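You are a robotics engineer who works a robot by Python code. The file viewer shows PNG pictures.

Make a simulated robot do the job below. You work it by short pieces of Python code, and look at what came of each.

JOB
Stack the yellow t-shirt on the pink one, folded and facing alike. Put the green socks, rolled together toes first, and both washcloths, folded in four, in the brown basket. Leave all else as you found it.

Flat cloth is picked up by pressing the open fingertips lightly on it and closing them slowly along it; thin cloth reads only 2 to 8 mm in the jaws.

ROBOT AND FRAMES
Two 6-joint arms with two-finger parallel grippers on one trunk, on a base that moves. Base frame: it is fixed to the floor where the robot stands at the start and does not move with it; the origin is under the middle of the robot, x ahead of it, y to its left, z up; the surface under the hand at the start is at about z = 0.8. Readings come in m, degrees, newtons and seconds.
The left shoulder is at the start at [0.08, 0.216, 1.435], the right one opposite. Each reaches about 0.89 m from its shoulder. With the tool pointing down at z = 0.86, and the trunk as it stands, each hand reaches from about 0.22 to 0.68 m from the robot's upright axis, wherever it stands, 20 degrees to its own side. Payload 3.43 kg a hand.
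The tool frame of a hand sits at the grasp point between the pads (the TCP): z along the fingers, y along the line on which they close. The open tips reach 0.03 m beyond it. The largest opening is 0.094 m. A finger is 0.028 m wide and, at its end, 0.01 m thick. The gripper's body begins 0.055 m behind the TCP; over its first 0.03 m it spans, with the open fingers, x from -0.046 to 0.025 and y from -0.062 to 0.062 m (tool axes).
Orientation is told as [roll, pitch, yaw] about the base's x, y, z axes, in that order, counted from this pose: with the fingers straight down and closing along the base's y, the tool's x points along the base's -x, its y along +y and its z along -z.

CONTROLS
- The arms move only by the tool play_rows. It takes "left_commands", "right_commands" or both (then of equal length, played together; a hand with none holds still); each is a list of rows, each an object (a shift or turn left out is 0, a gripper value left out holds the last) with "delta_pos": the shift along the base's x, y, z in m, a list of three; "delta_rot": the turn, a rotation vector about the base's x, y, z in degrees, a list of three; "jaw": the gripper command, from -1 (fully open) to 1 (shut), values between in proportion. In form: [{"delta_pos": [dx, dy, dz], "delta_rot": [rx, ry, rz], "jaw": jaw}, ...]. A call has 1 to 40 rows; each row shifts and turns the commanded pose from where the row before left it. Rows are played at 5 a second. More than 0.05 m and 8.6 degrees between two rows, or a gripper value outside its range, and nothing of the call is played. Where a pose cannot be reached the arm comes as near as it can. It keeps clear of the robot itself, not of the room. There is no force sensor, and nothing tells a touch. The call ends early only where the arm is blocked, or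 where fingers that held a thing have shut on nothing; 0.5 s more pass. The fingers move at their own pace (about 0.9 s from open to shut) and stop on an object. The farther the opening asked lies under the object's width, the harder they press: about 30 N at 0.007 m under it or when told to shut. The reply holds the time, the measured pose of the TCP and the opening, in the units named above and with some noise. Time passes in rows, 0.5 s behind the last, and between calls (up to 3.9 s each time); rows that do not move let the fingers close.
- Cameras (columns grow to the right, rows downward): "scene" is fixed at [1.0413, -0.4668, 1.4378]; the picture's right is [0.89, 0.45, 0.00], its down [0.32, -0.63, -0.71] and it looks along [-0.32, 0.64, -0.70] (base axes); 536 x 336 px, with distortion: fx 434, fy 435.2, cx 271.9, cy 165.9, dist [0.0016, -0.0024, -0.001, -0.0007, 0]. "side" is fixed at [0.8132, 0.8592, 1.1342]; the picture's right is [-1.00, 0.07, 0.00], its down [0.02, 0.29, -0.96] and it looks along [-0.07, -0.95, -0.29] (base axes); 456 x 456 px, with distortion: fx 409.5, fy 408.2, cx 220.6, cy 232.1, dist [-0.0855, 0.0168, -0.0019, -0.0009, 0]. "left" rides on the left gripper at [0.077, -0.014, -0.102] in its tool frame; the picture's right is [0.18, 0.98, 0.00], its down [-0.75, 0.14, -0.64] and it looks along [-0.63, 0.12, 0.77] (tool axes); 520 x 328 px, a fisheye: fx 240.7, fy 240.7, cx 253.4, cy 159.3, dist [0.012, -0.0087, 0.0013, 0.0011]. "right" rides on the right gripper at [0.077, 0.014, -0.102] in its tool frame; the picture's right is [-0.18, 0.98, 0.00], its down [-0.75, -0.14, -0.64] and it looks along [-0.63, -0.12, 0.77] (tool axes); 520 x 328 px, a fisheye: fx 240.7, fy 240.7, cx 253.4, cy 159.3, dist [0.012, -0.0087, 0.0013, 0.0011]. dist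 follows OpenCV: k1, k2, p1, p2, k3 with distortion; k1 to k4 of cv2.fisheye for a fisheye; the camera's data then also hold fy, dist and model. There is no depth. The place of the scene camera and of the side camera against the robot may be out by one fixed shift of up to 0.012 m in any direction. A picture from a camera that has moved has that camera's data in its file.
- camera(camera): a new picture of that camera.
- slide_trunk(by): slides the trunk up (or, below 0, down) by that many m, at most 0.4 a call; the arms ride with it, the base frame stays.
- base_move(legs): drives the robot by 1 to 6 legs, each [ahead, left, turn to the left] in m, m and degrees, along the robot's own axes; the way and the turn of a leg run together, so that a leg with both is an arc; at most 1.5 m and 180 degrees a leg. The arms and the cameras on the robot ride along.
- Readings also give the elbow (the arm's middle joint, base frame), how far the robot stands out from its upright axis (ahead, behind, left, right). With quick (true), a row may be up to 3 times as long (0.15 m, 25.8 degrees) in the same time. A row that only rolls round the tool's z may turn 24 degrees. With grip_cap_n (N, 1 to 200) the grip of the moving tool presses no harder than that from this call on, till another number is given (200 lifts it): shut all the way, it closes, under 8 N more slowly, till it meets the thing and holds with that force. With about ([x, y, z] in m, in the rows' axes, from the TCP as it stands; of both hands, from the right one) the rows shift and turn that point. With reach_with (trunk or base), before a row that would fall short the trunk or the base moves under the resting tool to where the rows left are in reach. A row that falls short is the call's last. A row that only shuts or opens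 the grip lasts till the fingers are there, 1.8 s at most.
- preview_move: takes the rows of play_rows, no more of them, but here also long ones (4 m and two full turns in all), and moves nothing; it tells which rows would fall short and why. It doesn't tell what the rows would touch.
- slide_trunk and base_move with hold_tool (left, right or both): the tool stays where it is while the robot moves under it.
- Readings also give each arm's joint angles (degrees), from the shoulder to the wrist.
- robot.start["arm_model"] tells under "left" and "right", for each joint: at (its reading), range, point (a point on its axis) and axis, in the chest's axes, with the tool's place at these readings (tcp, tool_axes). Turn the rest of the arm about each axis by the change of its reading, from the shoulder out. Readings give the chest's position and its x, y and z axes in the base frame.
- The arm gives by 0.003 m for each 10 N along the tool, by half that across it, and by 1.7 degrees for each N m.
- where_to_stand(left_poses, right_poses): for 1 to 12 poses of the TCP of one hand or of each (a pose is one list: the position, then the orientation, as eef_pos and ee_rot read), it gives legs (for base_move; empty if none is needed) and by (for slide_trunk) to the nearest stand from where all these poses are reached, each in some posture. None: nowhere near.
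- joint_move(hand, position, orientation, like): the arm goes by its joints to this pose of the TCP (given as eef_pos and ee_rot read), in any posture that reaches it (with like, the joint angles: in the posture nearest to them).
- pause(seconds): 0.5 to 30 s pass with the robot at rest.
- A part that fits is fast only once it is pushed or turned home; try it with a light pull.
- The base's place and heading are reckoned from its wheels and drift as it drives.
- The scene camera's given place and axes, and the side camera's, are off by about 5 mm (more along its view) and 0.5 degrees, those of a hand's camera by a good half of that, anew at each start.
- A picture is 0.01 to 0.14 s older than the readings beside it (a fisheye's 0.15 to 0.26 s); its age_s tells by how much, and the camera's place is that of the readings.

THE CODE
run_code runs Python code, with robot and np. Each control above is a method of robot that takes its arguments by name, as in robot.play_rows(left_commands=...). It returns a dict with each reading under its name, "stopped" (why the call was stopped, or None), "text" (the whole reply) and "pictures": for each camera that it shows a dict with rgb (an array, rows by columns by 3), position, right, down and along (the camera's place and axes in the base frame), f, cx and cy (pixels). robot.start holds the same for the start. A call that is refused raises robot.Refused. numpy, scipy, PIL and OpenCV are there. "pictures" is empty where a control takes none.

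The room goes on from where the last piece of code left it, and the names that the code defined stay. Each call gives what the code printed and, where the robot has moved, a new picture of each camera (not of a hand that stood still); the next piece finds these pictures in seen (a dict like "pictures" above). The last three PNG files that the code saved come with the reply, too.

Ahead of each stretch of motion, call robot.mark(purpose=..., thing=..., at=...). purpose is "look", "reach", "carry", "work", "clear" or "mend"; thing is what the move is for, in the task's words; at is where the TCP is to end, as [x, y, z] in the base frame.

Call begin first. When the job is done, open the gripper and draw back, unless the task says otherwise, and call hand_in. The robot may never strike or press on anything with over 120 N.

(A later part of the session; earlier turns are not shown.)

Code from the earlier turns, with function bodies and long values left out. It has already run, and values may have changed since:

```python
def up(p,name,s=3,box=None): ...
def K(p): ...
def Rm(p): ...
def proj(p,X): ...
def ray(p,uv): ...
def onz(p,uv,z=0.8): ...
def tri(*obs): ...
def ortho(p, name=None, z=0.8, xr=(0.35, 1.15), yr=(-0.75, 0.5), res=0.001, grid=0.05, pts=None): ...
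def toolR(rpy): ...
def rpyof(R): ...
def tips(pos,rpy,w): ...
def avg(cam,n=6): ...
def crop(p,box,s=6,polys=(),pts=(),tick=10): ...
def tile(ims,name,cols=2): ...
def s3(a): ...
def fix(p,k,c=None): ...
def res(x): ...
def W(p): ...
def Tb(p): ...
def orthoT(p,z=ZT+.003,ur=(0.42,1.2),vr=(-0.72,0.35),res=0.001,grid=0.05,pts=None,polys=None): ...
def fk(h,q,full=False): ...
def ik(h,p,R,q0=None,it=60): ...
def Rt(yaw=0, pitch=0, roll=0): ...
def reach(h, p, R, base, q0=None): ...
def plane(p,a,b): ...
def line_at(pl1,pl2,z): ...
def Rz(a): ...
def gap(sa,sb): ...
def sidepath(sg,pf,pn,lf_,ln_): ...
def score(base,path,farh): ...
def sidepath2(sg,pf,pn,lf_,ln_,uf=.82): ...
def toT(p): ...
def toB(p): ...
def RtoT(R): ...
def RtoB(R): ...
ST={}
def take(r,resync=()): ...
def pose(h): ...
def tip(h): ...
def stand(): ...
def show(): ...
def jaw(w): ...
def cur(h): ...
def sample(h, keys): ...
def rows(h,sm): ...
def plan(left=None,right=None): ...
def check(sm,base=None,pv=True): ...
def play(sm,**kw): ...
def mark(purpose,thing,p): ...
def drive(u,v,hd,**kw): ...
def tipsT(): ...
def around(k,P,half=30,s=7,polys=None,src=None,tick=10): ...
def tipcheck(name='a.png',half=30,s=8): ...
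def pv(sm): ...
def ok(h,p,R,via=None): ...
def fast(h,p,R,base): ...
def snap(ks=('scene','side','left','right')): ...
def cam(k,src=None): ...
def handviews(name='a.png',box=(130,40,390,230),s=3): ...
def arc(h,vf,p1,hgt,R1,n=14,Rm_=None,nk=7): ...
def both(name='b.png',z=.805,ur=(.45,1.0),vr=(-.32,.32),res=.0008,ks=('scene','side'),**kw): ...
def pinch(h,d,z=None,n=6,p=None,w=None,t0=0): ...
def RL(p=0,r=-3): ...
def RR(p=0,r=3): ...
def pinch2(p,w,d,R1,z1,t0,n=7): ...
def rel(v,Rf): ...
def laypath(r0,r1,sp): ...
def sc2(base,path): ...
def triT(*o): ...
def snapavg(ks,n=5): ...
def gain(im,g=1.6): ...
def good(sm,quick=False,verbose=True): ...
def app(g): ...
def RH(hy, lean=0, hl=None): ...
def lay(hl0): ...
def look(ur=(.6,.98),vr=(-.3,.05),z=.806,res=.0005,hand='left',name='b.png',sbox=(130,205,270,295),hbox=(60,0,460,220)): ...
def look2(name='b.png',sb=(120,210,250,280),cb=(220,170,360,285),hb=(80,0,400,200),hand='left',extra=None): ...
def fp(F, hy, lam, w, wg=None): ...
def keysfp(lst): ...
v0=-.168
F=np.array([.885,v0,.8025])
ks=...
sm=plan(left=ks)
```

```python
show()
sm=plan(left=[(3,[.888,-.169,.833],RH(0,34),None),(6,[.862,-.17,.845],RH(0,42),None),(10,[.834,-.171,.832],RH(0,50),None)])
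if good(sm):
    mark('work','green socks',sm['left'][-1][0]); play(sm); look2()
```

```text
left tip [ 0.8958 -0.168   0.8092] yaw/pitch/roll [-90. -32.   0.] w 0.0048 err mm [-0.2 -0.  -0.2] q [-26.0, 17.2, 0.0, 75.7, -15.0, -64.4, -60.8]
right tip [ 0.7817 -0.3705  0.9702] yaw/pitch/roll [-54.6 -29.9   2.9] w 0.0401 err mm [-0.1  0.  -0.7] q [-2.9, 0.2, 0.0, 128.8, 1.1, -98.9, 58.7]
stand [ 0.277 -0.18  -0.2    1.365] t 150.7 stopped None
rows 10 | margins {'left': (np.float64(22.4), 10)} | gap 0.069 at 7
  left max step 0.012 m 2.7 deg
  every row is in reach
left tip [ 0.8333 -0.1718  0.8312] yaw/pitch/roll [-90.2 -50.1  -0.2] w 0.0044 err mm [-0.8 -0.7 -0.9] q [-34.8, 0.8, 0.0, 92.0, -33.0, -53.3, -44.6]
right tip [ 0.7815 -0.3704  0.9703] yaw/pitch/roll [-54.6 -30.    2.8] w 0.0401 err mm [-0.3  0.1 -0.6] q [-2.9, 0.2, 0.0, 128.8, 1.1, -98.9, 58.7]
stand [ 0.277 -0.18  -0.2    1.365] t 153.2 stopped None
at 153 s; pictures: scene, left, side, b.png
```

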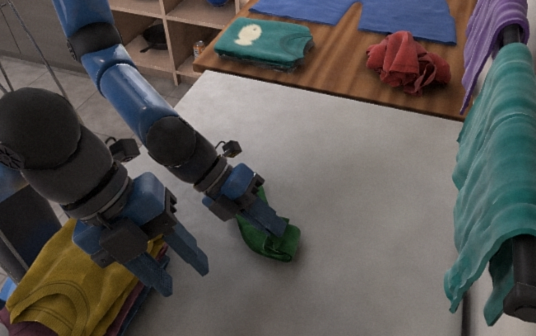

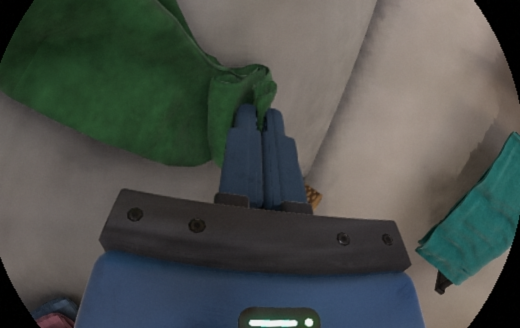

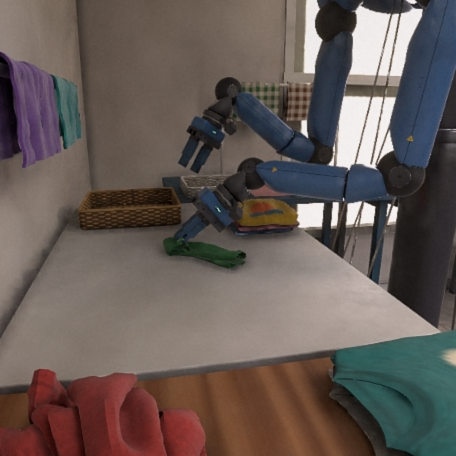

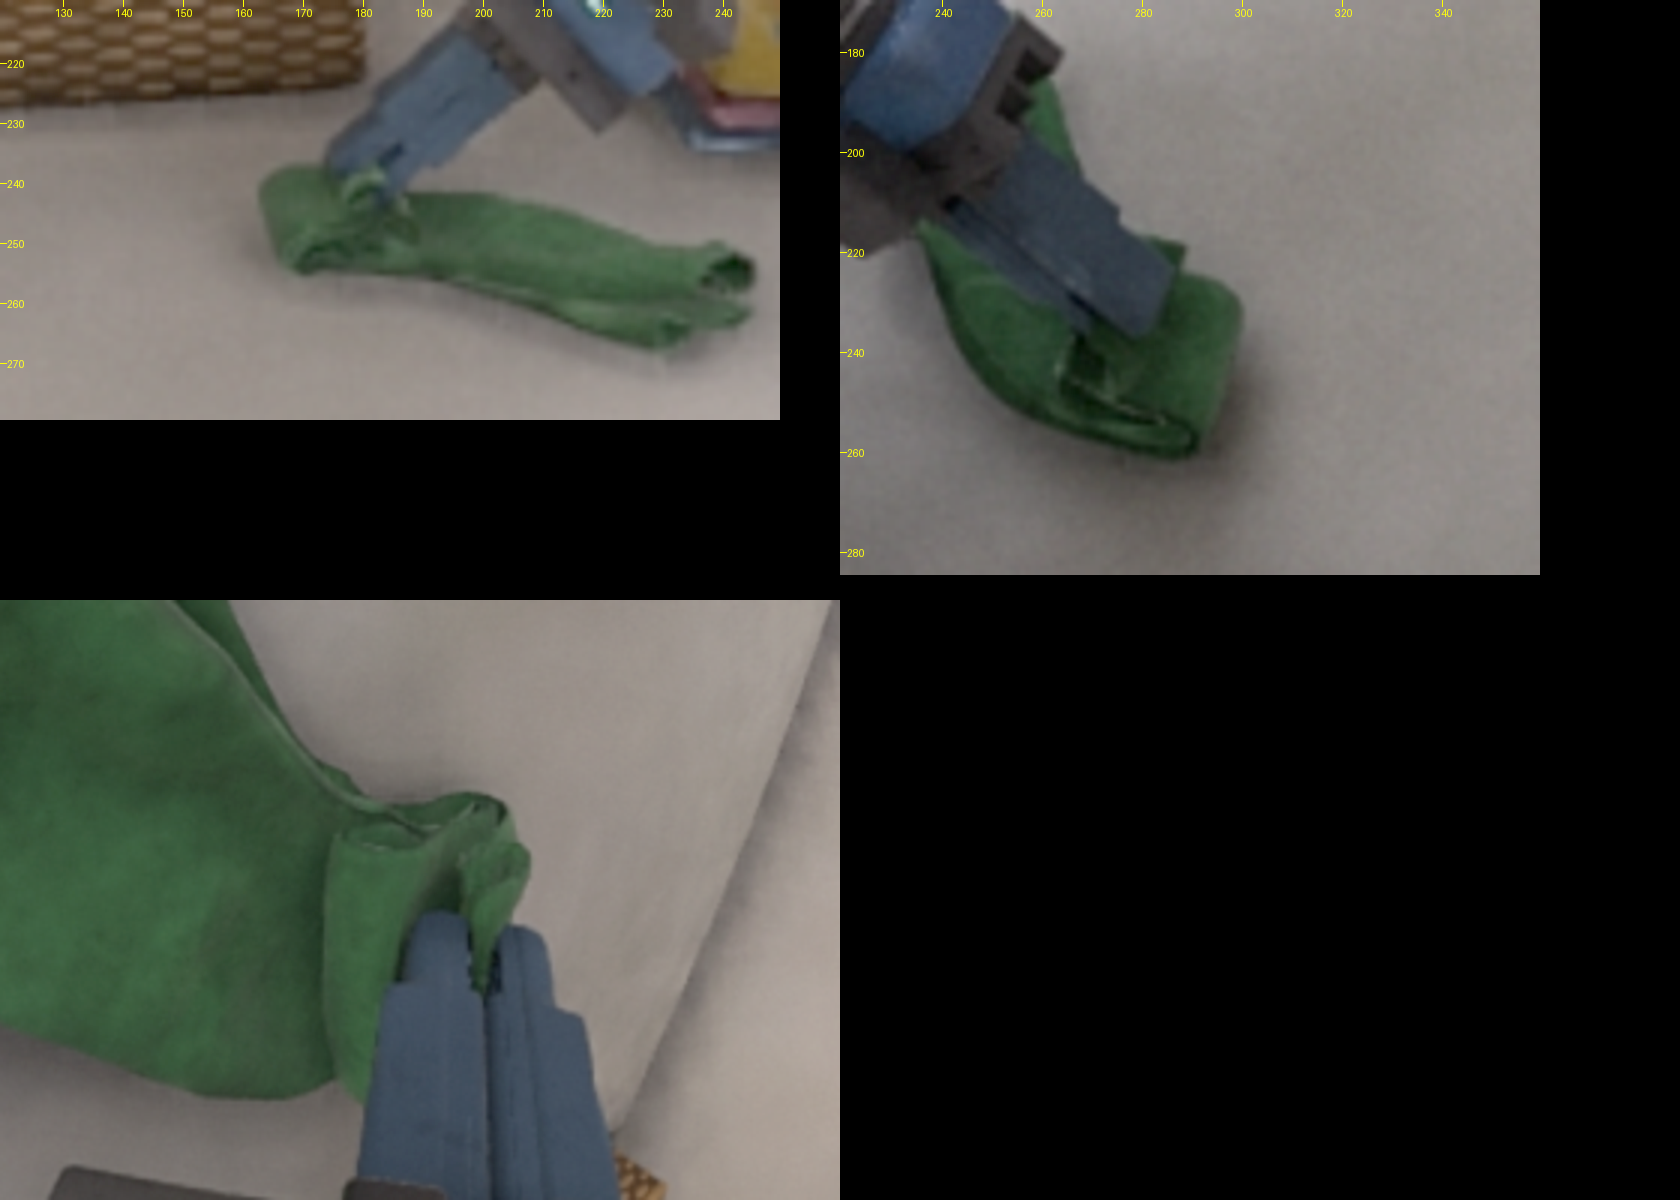

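```python
def rp(Q,hy,lam,w):
    R=RH(hy,lam); return np.array(Q,float)-w/2*R[:,1],R,w
def keysrp(lst): return [(t,)+rp(*a) for t,*a in lst]
v0=-.171
sm=plan(left=keysrp([(2,[.839,v0,.831],0,36,.012),(5,[.842,v0,.829],0,18,.027),(7,[.845,v0,.823],0,5,.045),(10,[.847,v0,.8085],0,0,.048),(11,[.847,v0,.8085],0,0,.048),(14,[.852,v0,.838],-3,0,.048),(17,[.873,v0-.003,.838],-8,-6,.046)]))
if good(sm):
    mark('work','green socks',sm['left'][-1][0]); play(sm); look2(extra=lambda:gain(orthoT(cam('left'),z=.815,ur=(.70,.92),vr=(-.26,-.04),res=.0004,grid=.02),1.3))
```

```text
rows 17 | margins {'left': (np.float64(14.8), 16)} | gap 0.068 at 2
  left max step 0.014 m 7.0 deg
  every row is in reach
left tip [ 0.8506 -0.1709  0.8398] yaw/pitch/roll [-98.    5.8   0.8] w 0.0456 err mm [ 0.2 -0.1 -0.6] q [-21.9, 35.0, 0.0, 58.8, 1.5, -99.5, -75.8]
right tip [ 0.7822 -0.3707  0.9699] yaw/pitch/roll [-54.6 -29.9   2.9] w 0.0401 err mm [ 0.4 -0.1 -1. ] q [-2.9, 0.2, 0.0, 128.8, 1.1, -98.9, 58.7]
stand [ 0.278 -0.18  -0.2    1.365] t 157.0 stopped None
at 157 s; pictures: scene, left, side, b.png
```

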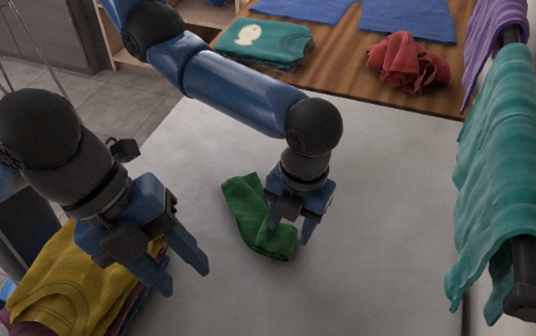

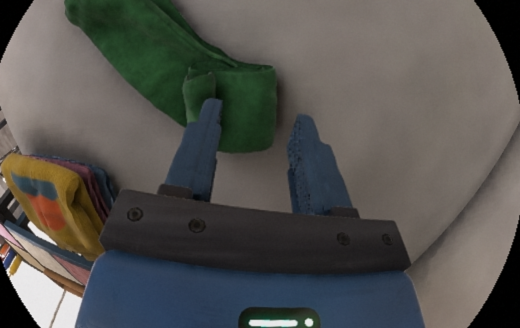

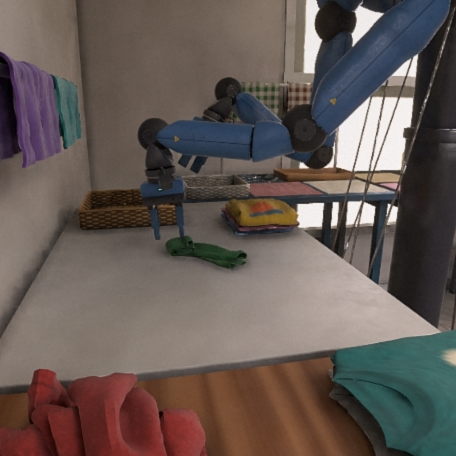

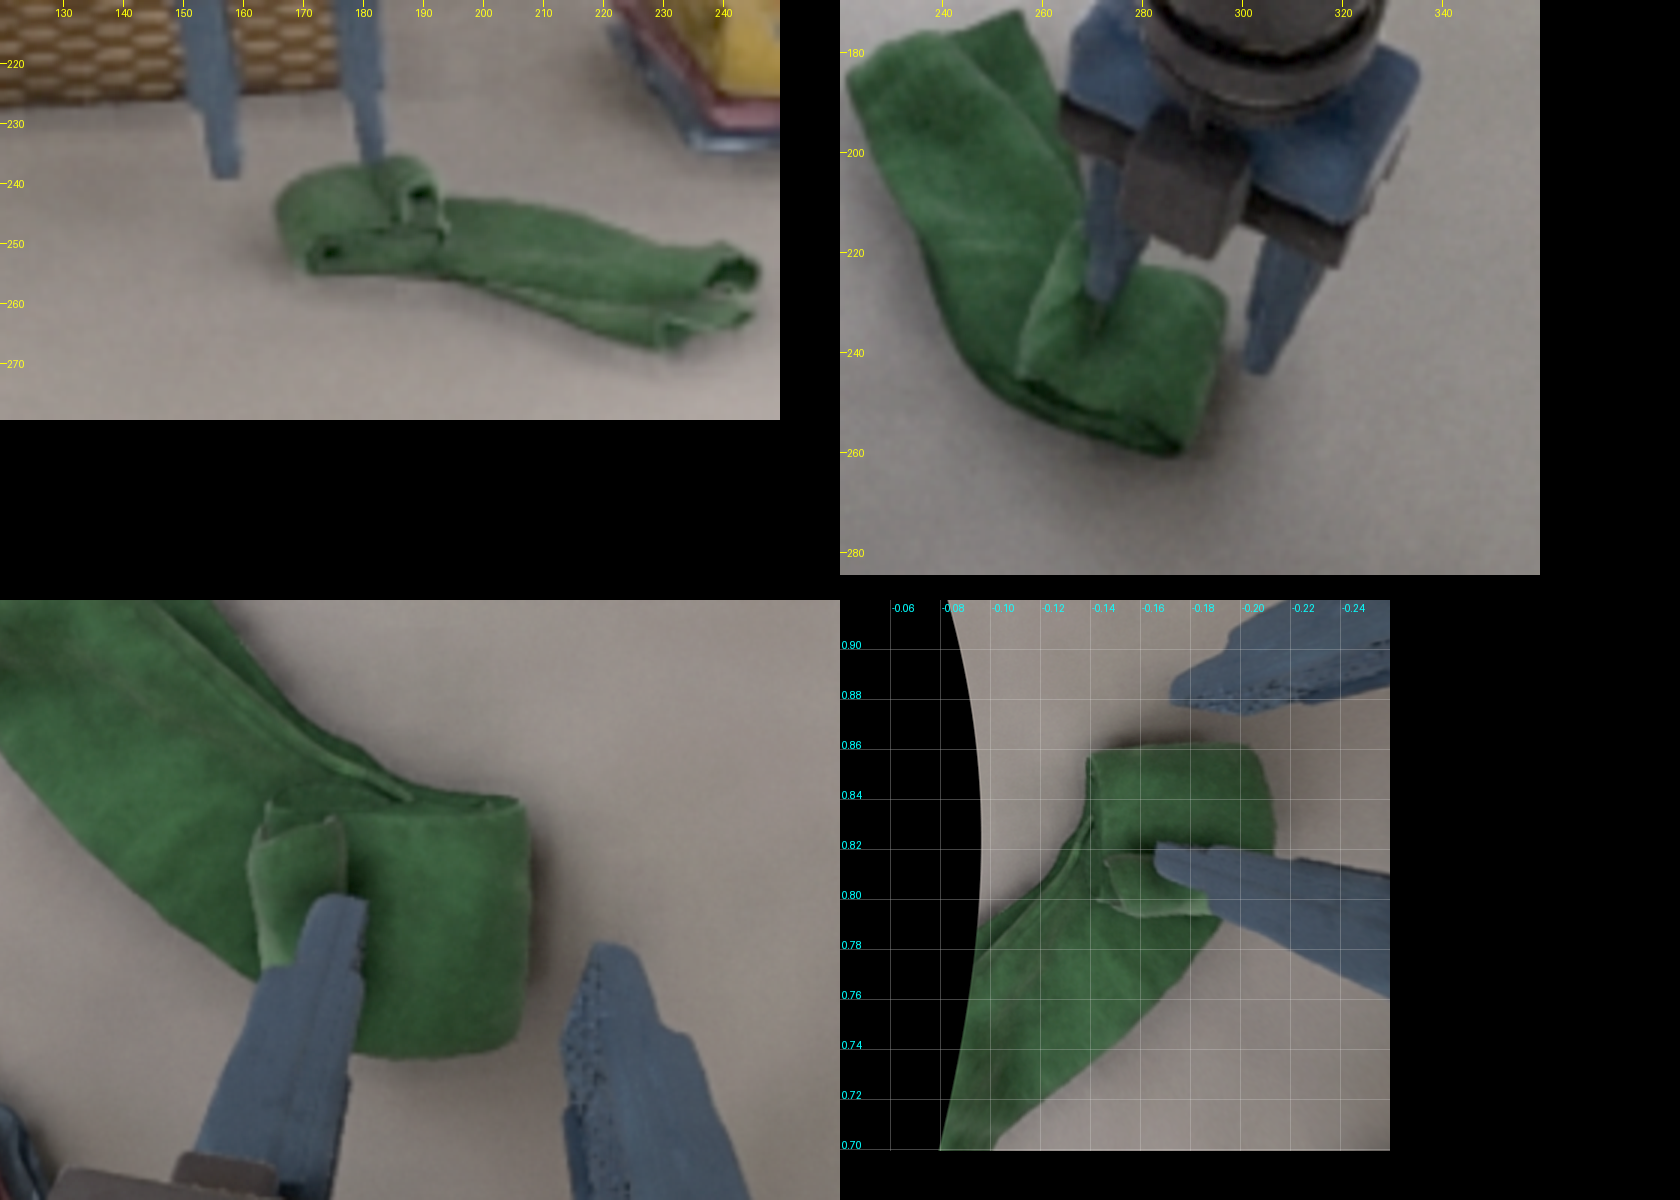

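```python
v0=-.171; Q=np.array([.843,v0,.8095])
sm=plan(left=keysrp([(3,[.848,v0,.848],-3,-3,.056),(7,Q,0,-3,.055),(10,Q,0,-4,.040),(13,Q,0,-6,.026),(15,Q,0,-6,.015)])+[(17,Q-[.006,0,-.001],RH(0,-4),0),(18,None,None,0)])
if good(sm):
    mark('work','green socks',sm['left'][-1][0]); play(sm); look2()
```

```text
rows 18 | margins {'left': (np.float64(11.1), 3)} | gap 0.107 at 5
  left max step 0.015 m 1.9 deg
  every row is in reach
left tip [ 0.837  -0.1708  0.811 ] yaw/pitch/roll [-90.1   4.1  -0.1] w 0.0082 err mm [0.  0.3 0.5] q [-22.4, 31.2, 0.0, 60.2, 1.7, -95.2, -67.5]
right tip [ 0.7814 -0.3705  0.9704] yaw/pitch/roll [-54.6 -30.    2.8] w 0.0401 err mm [-0.4  0.1 -0.5] q [-2.9, 0.2, 0.0, 128.8, 1.1, -98.9, 58.7]
stand [ 0.277 -0.18  -0.2    1.365] t 160.7 stopped None
at 161 s; pictures: scene, left, side, b.png
```

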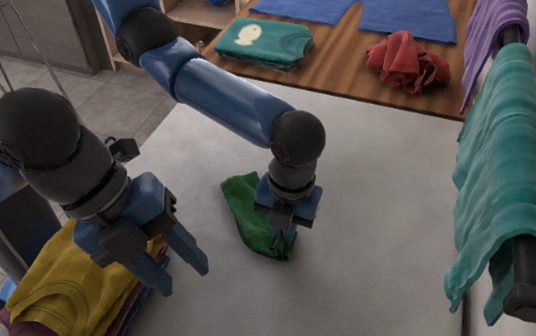

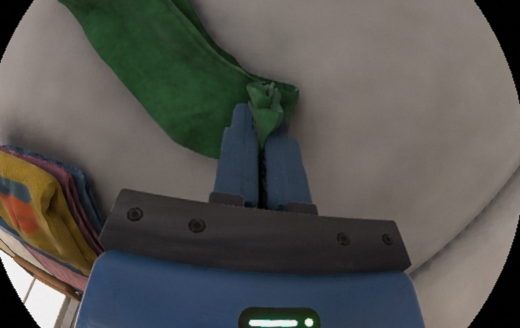

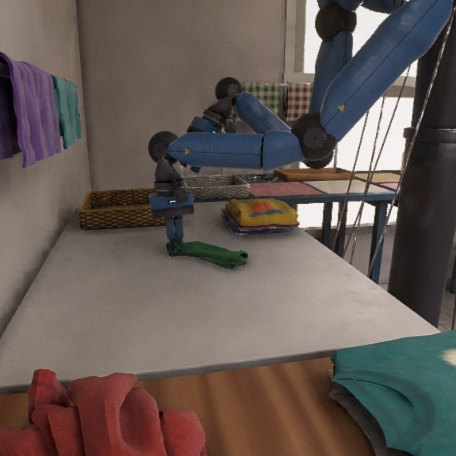

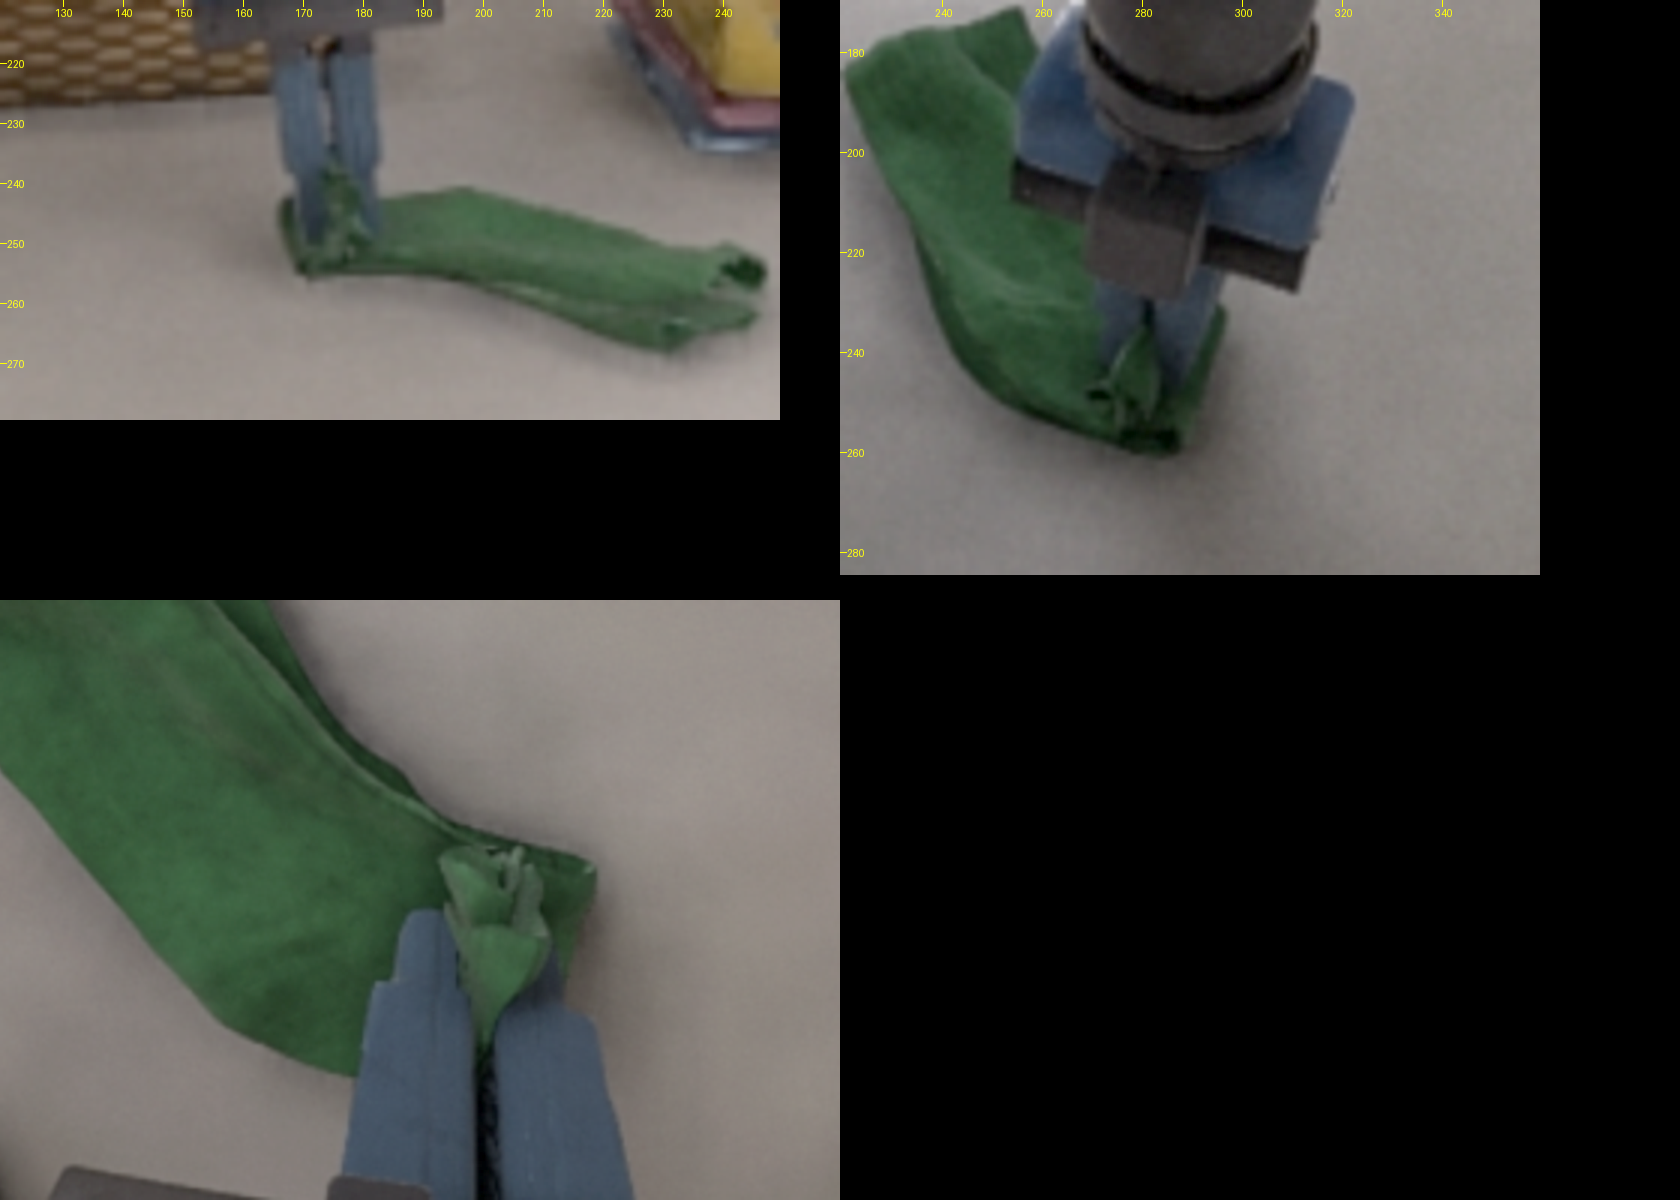

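```python
v0=-.171
k1=[(4,[.844,v0,.820],RH(0,26),None),(8,[.846,v0,.822],RH(0,54),None)]
k2=keysfp([(10,[.832,v0,.811],0,52,.019),(13,[.806,v0,.816],0,46,.024),(15,[.795,v0,.828],0,34,.036),(20,[.806,v0,.845],-4,-3,.052)])
sm=plan(left=k1+k2)
if good(sm):
    mark('work','green socks',sm['left'][-1][0]); play(sm); look2(extra=lambda:gain(orthoT(cam('left'),z=.815,ur=(.70,.92),vr=(-.26,-.04),res=.0004,grid=.02),1.3))
```

```text
rows 20 | margins {'left': (np.float64(14.9), 20)} | gap 0.060 at 15
  left max step 0.012 m 7.5 deg
  every row is in reach
left tip [ 0.8412 -0.1733  0.8437] yaw/pitch/roll [-94.    3.1   0.1] w 0.0513 err mm [-0.6  0.2  0.1] q [-22.7, 31.2, 0.0, 66.1, 1.1, -100.2, -71.0]
right tip [ 0.7813 -0.3704  0.9704] yaw/pitch/roll [-54.6 -30.    2.8] w 0.0401 err mm [-0.5  0.2 -0.5] q [-2.9, 0.2, 0.0, 128.8, 1.1, -98.9, 58.7]
stand [ 0.276 -0.18  -0.2    1.365] t 165.3 stopped None
at 165 s; pictures: scene, left, side, b.png
```

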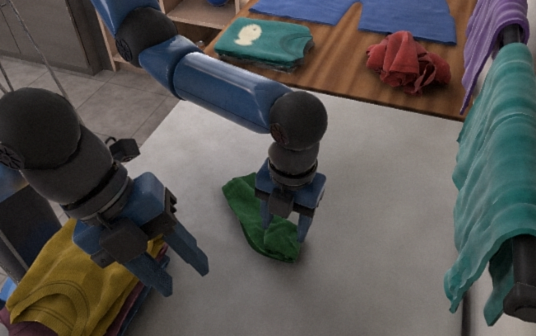

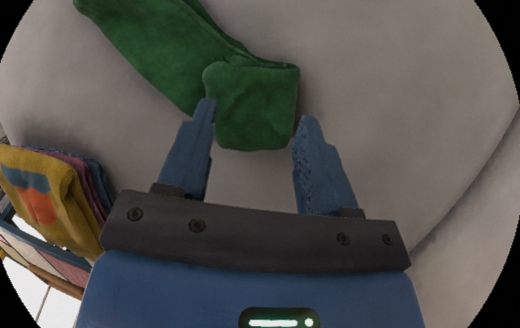

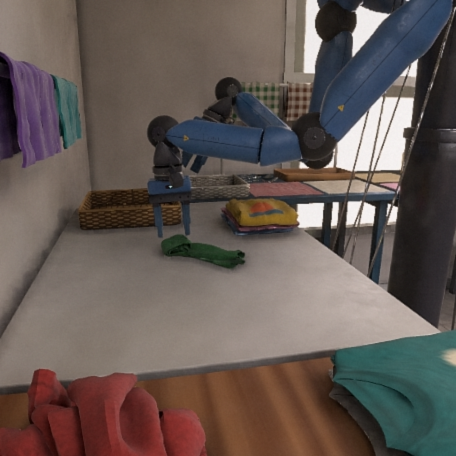

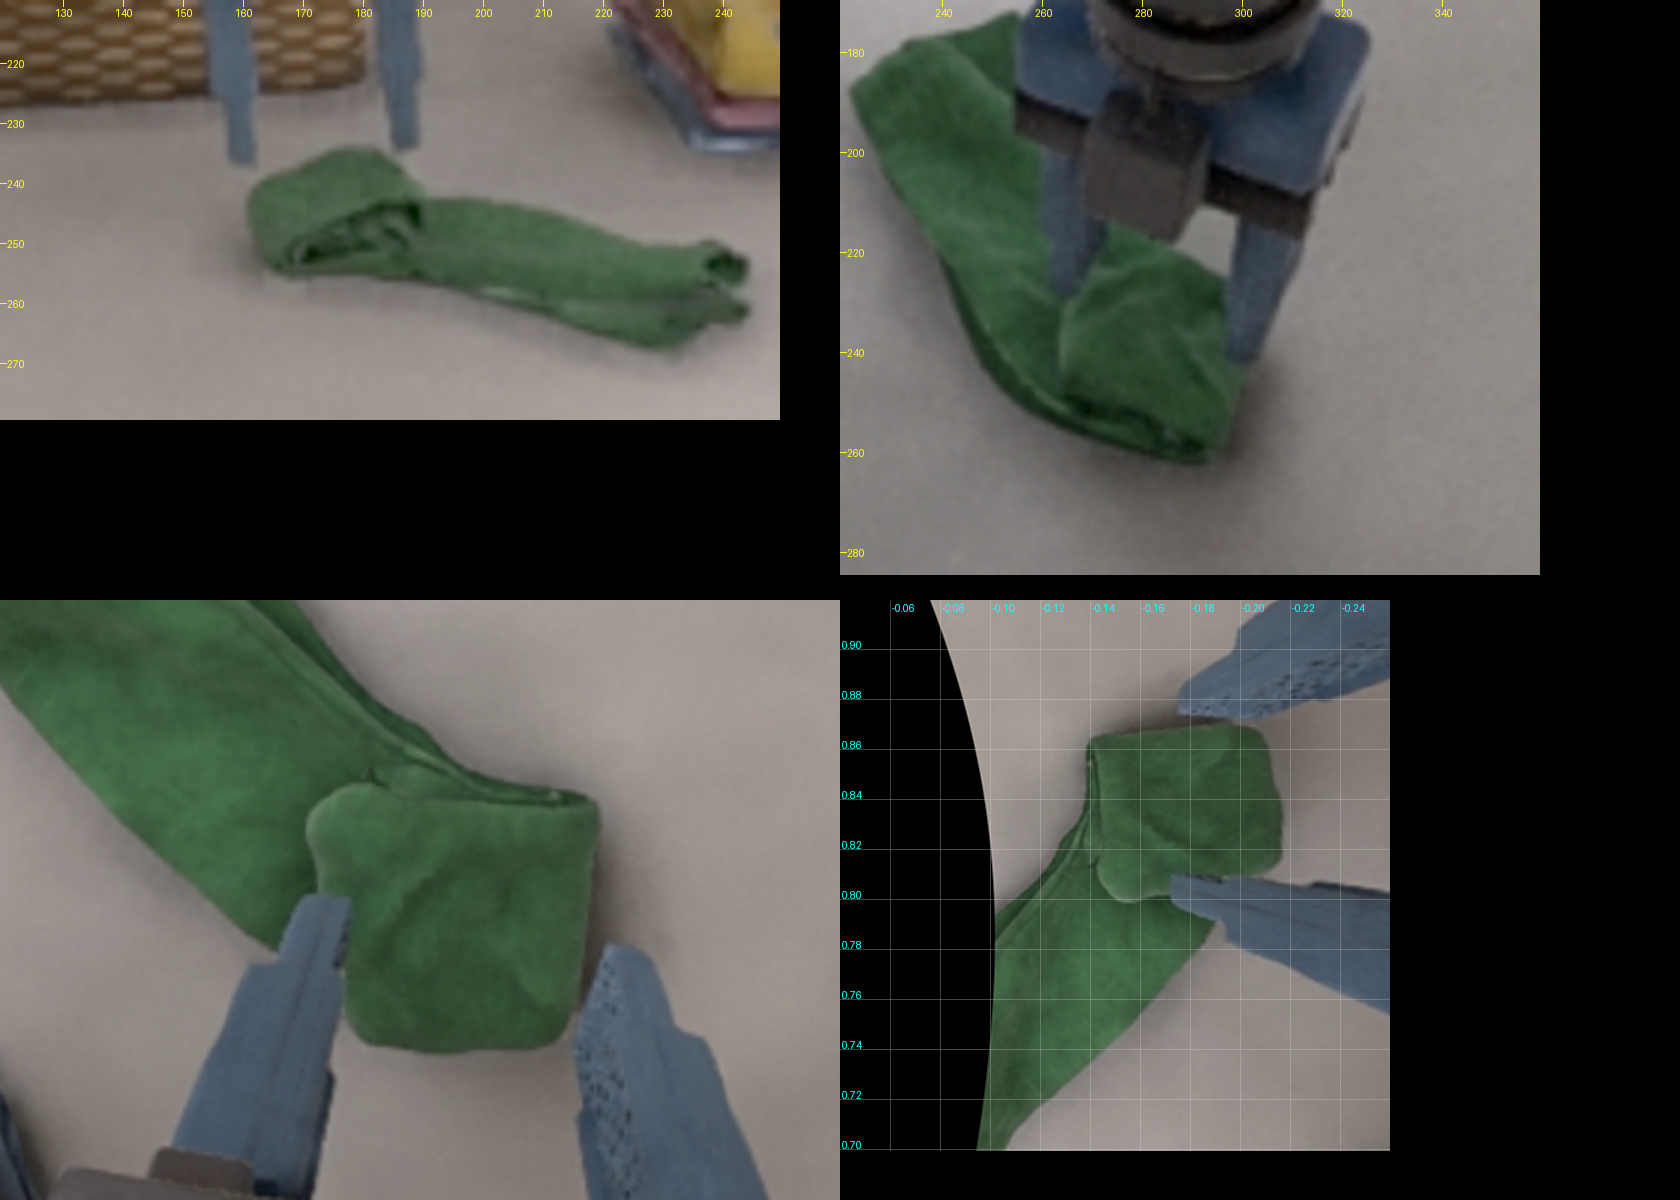

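```python
v0=-.172; F=np.array([.826,v0,.8125])
k=keysfp([(3,F+[0,0,.026],0,-10,.041),(6,F,0,-11,.040),(8,F,0,-11,.030),(10,F,0,0,.023),(12,F,0,14,.015),(14,F,0,20,0,.008),(15,F,0,20,0,.008)])
sm=plan(left=k)
if good(sm):
    mark('work','green socks',[.761,-.118,.834]); play(sm); look2('a.png')
    if ST['left_gripper_width']>.004:
        sm=plan(left=[(4,[.824,-.168,.845],RH(-8,26),None),(8,[.797,-.153,.855],RH(-27,36),None),(12,[.772,-.131,.846],RH(-44,46),None),(15,[.763,-.12,.832],RH(-52,52),None)])
        if good(sm): play(sm); look2(sb=(140,205,270,280),cb=(200,160,320,275))
```

```text
rows 15 | margins {'left': (np.float64(8.6), 6)} | gap 0.085 at 14
  left max step 0.012 m 7.0 deg
  every row is in reach
left tip [ 0.8385 -0.1721  0.8167] yaw/pitch/roll [-89.8 -20.1   0.3] w 0.0078 err mm [-0.7 -0.3 -0.6] q [-27.4, 15.5, 0.0, 83.3, -9.4, -81.0, -62.4]
right tip [ 0.7815 -0.3704  0.9704] yaw/pitch/roll [-54.6 -30.    2.8] w 0.0401 err mm [-0.3  0.1 -0.5] q [-2.9, 0.2, 0.0, 128.8, 1.1, -98.9, 58.7]
stand [ 0.277 -0.18  -0.2    1.365] t 168.5 stopped None
rows 15 | margins {'left': (np.float64(29.8), 2)} | gap 0.081 at 2
  left max step 0.011 m 5.4 deg
  every row is in reach
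left tip [ 0.7624 -0.1202  0.8313] yaw/pitch/roll [-154.2  -29.   -45.2] w 0.0078 err mm [-0.6 -0.2 -0.7] q [-1.8, -10.2, 0.0, 102.2, 43.6, -61.0, -150.9]
right tip [ 0.7817 -0.3704  0.9702] yaw/pitch/roll [-54.6 -30.    2.8] w 0.0401 err mm [-0.1  0.1 -0.7] q [-2.9, 0.2, 0.0, 128.8, 1.1, -98.9, 58.7]
stand [ 0.277 -0.18  -0.2    1.365] t 172.0 stopped None
at 172 s; pictures: scene, left, side, a.png, b.png
```

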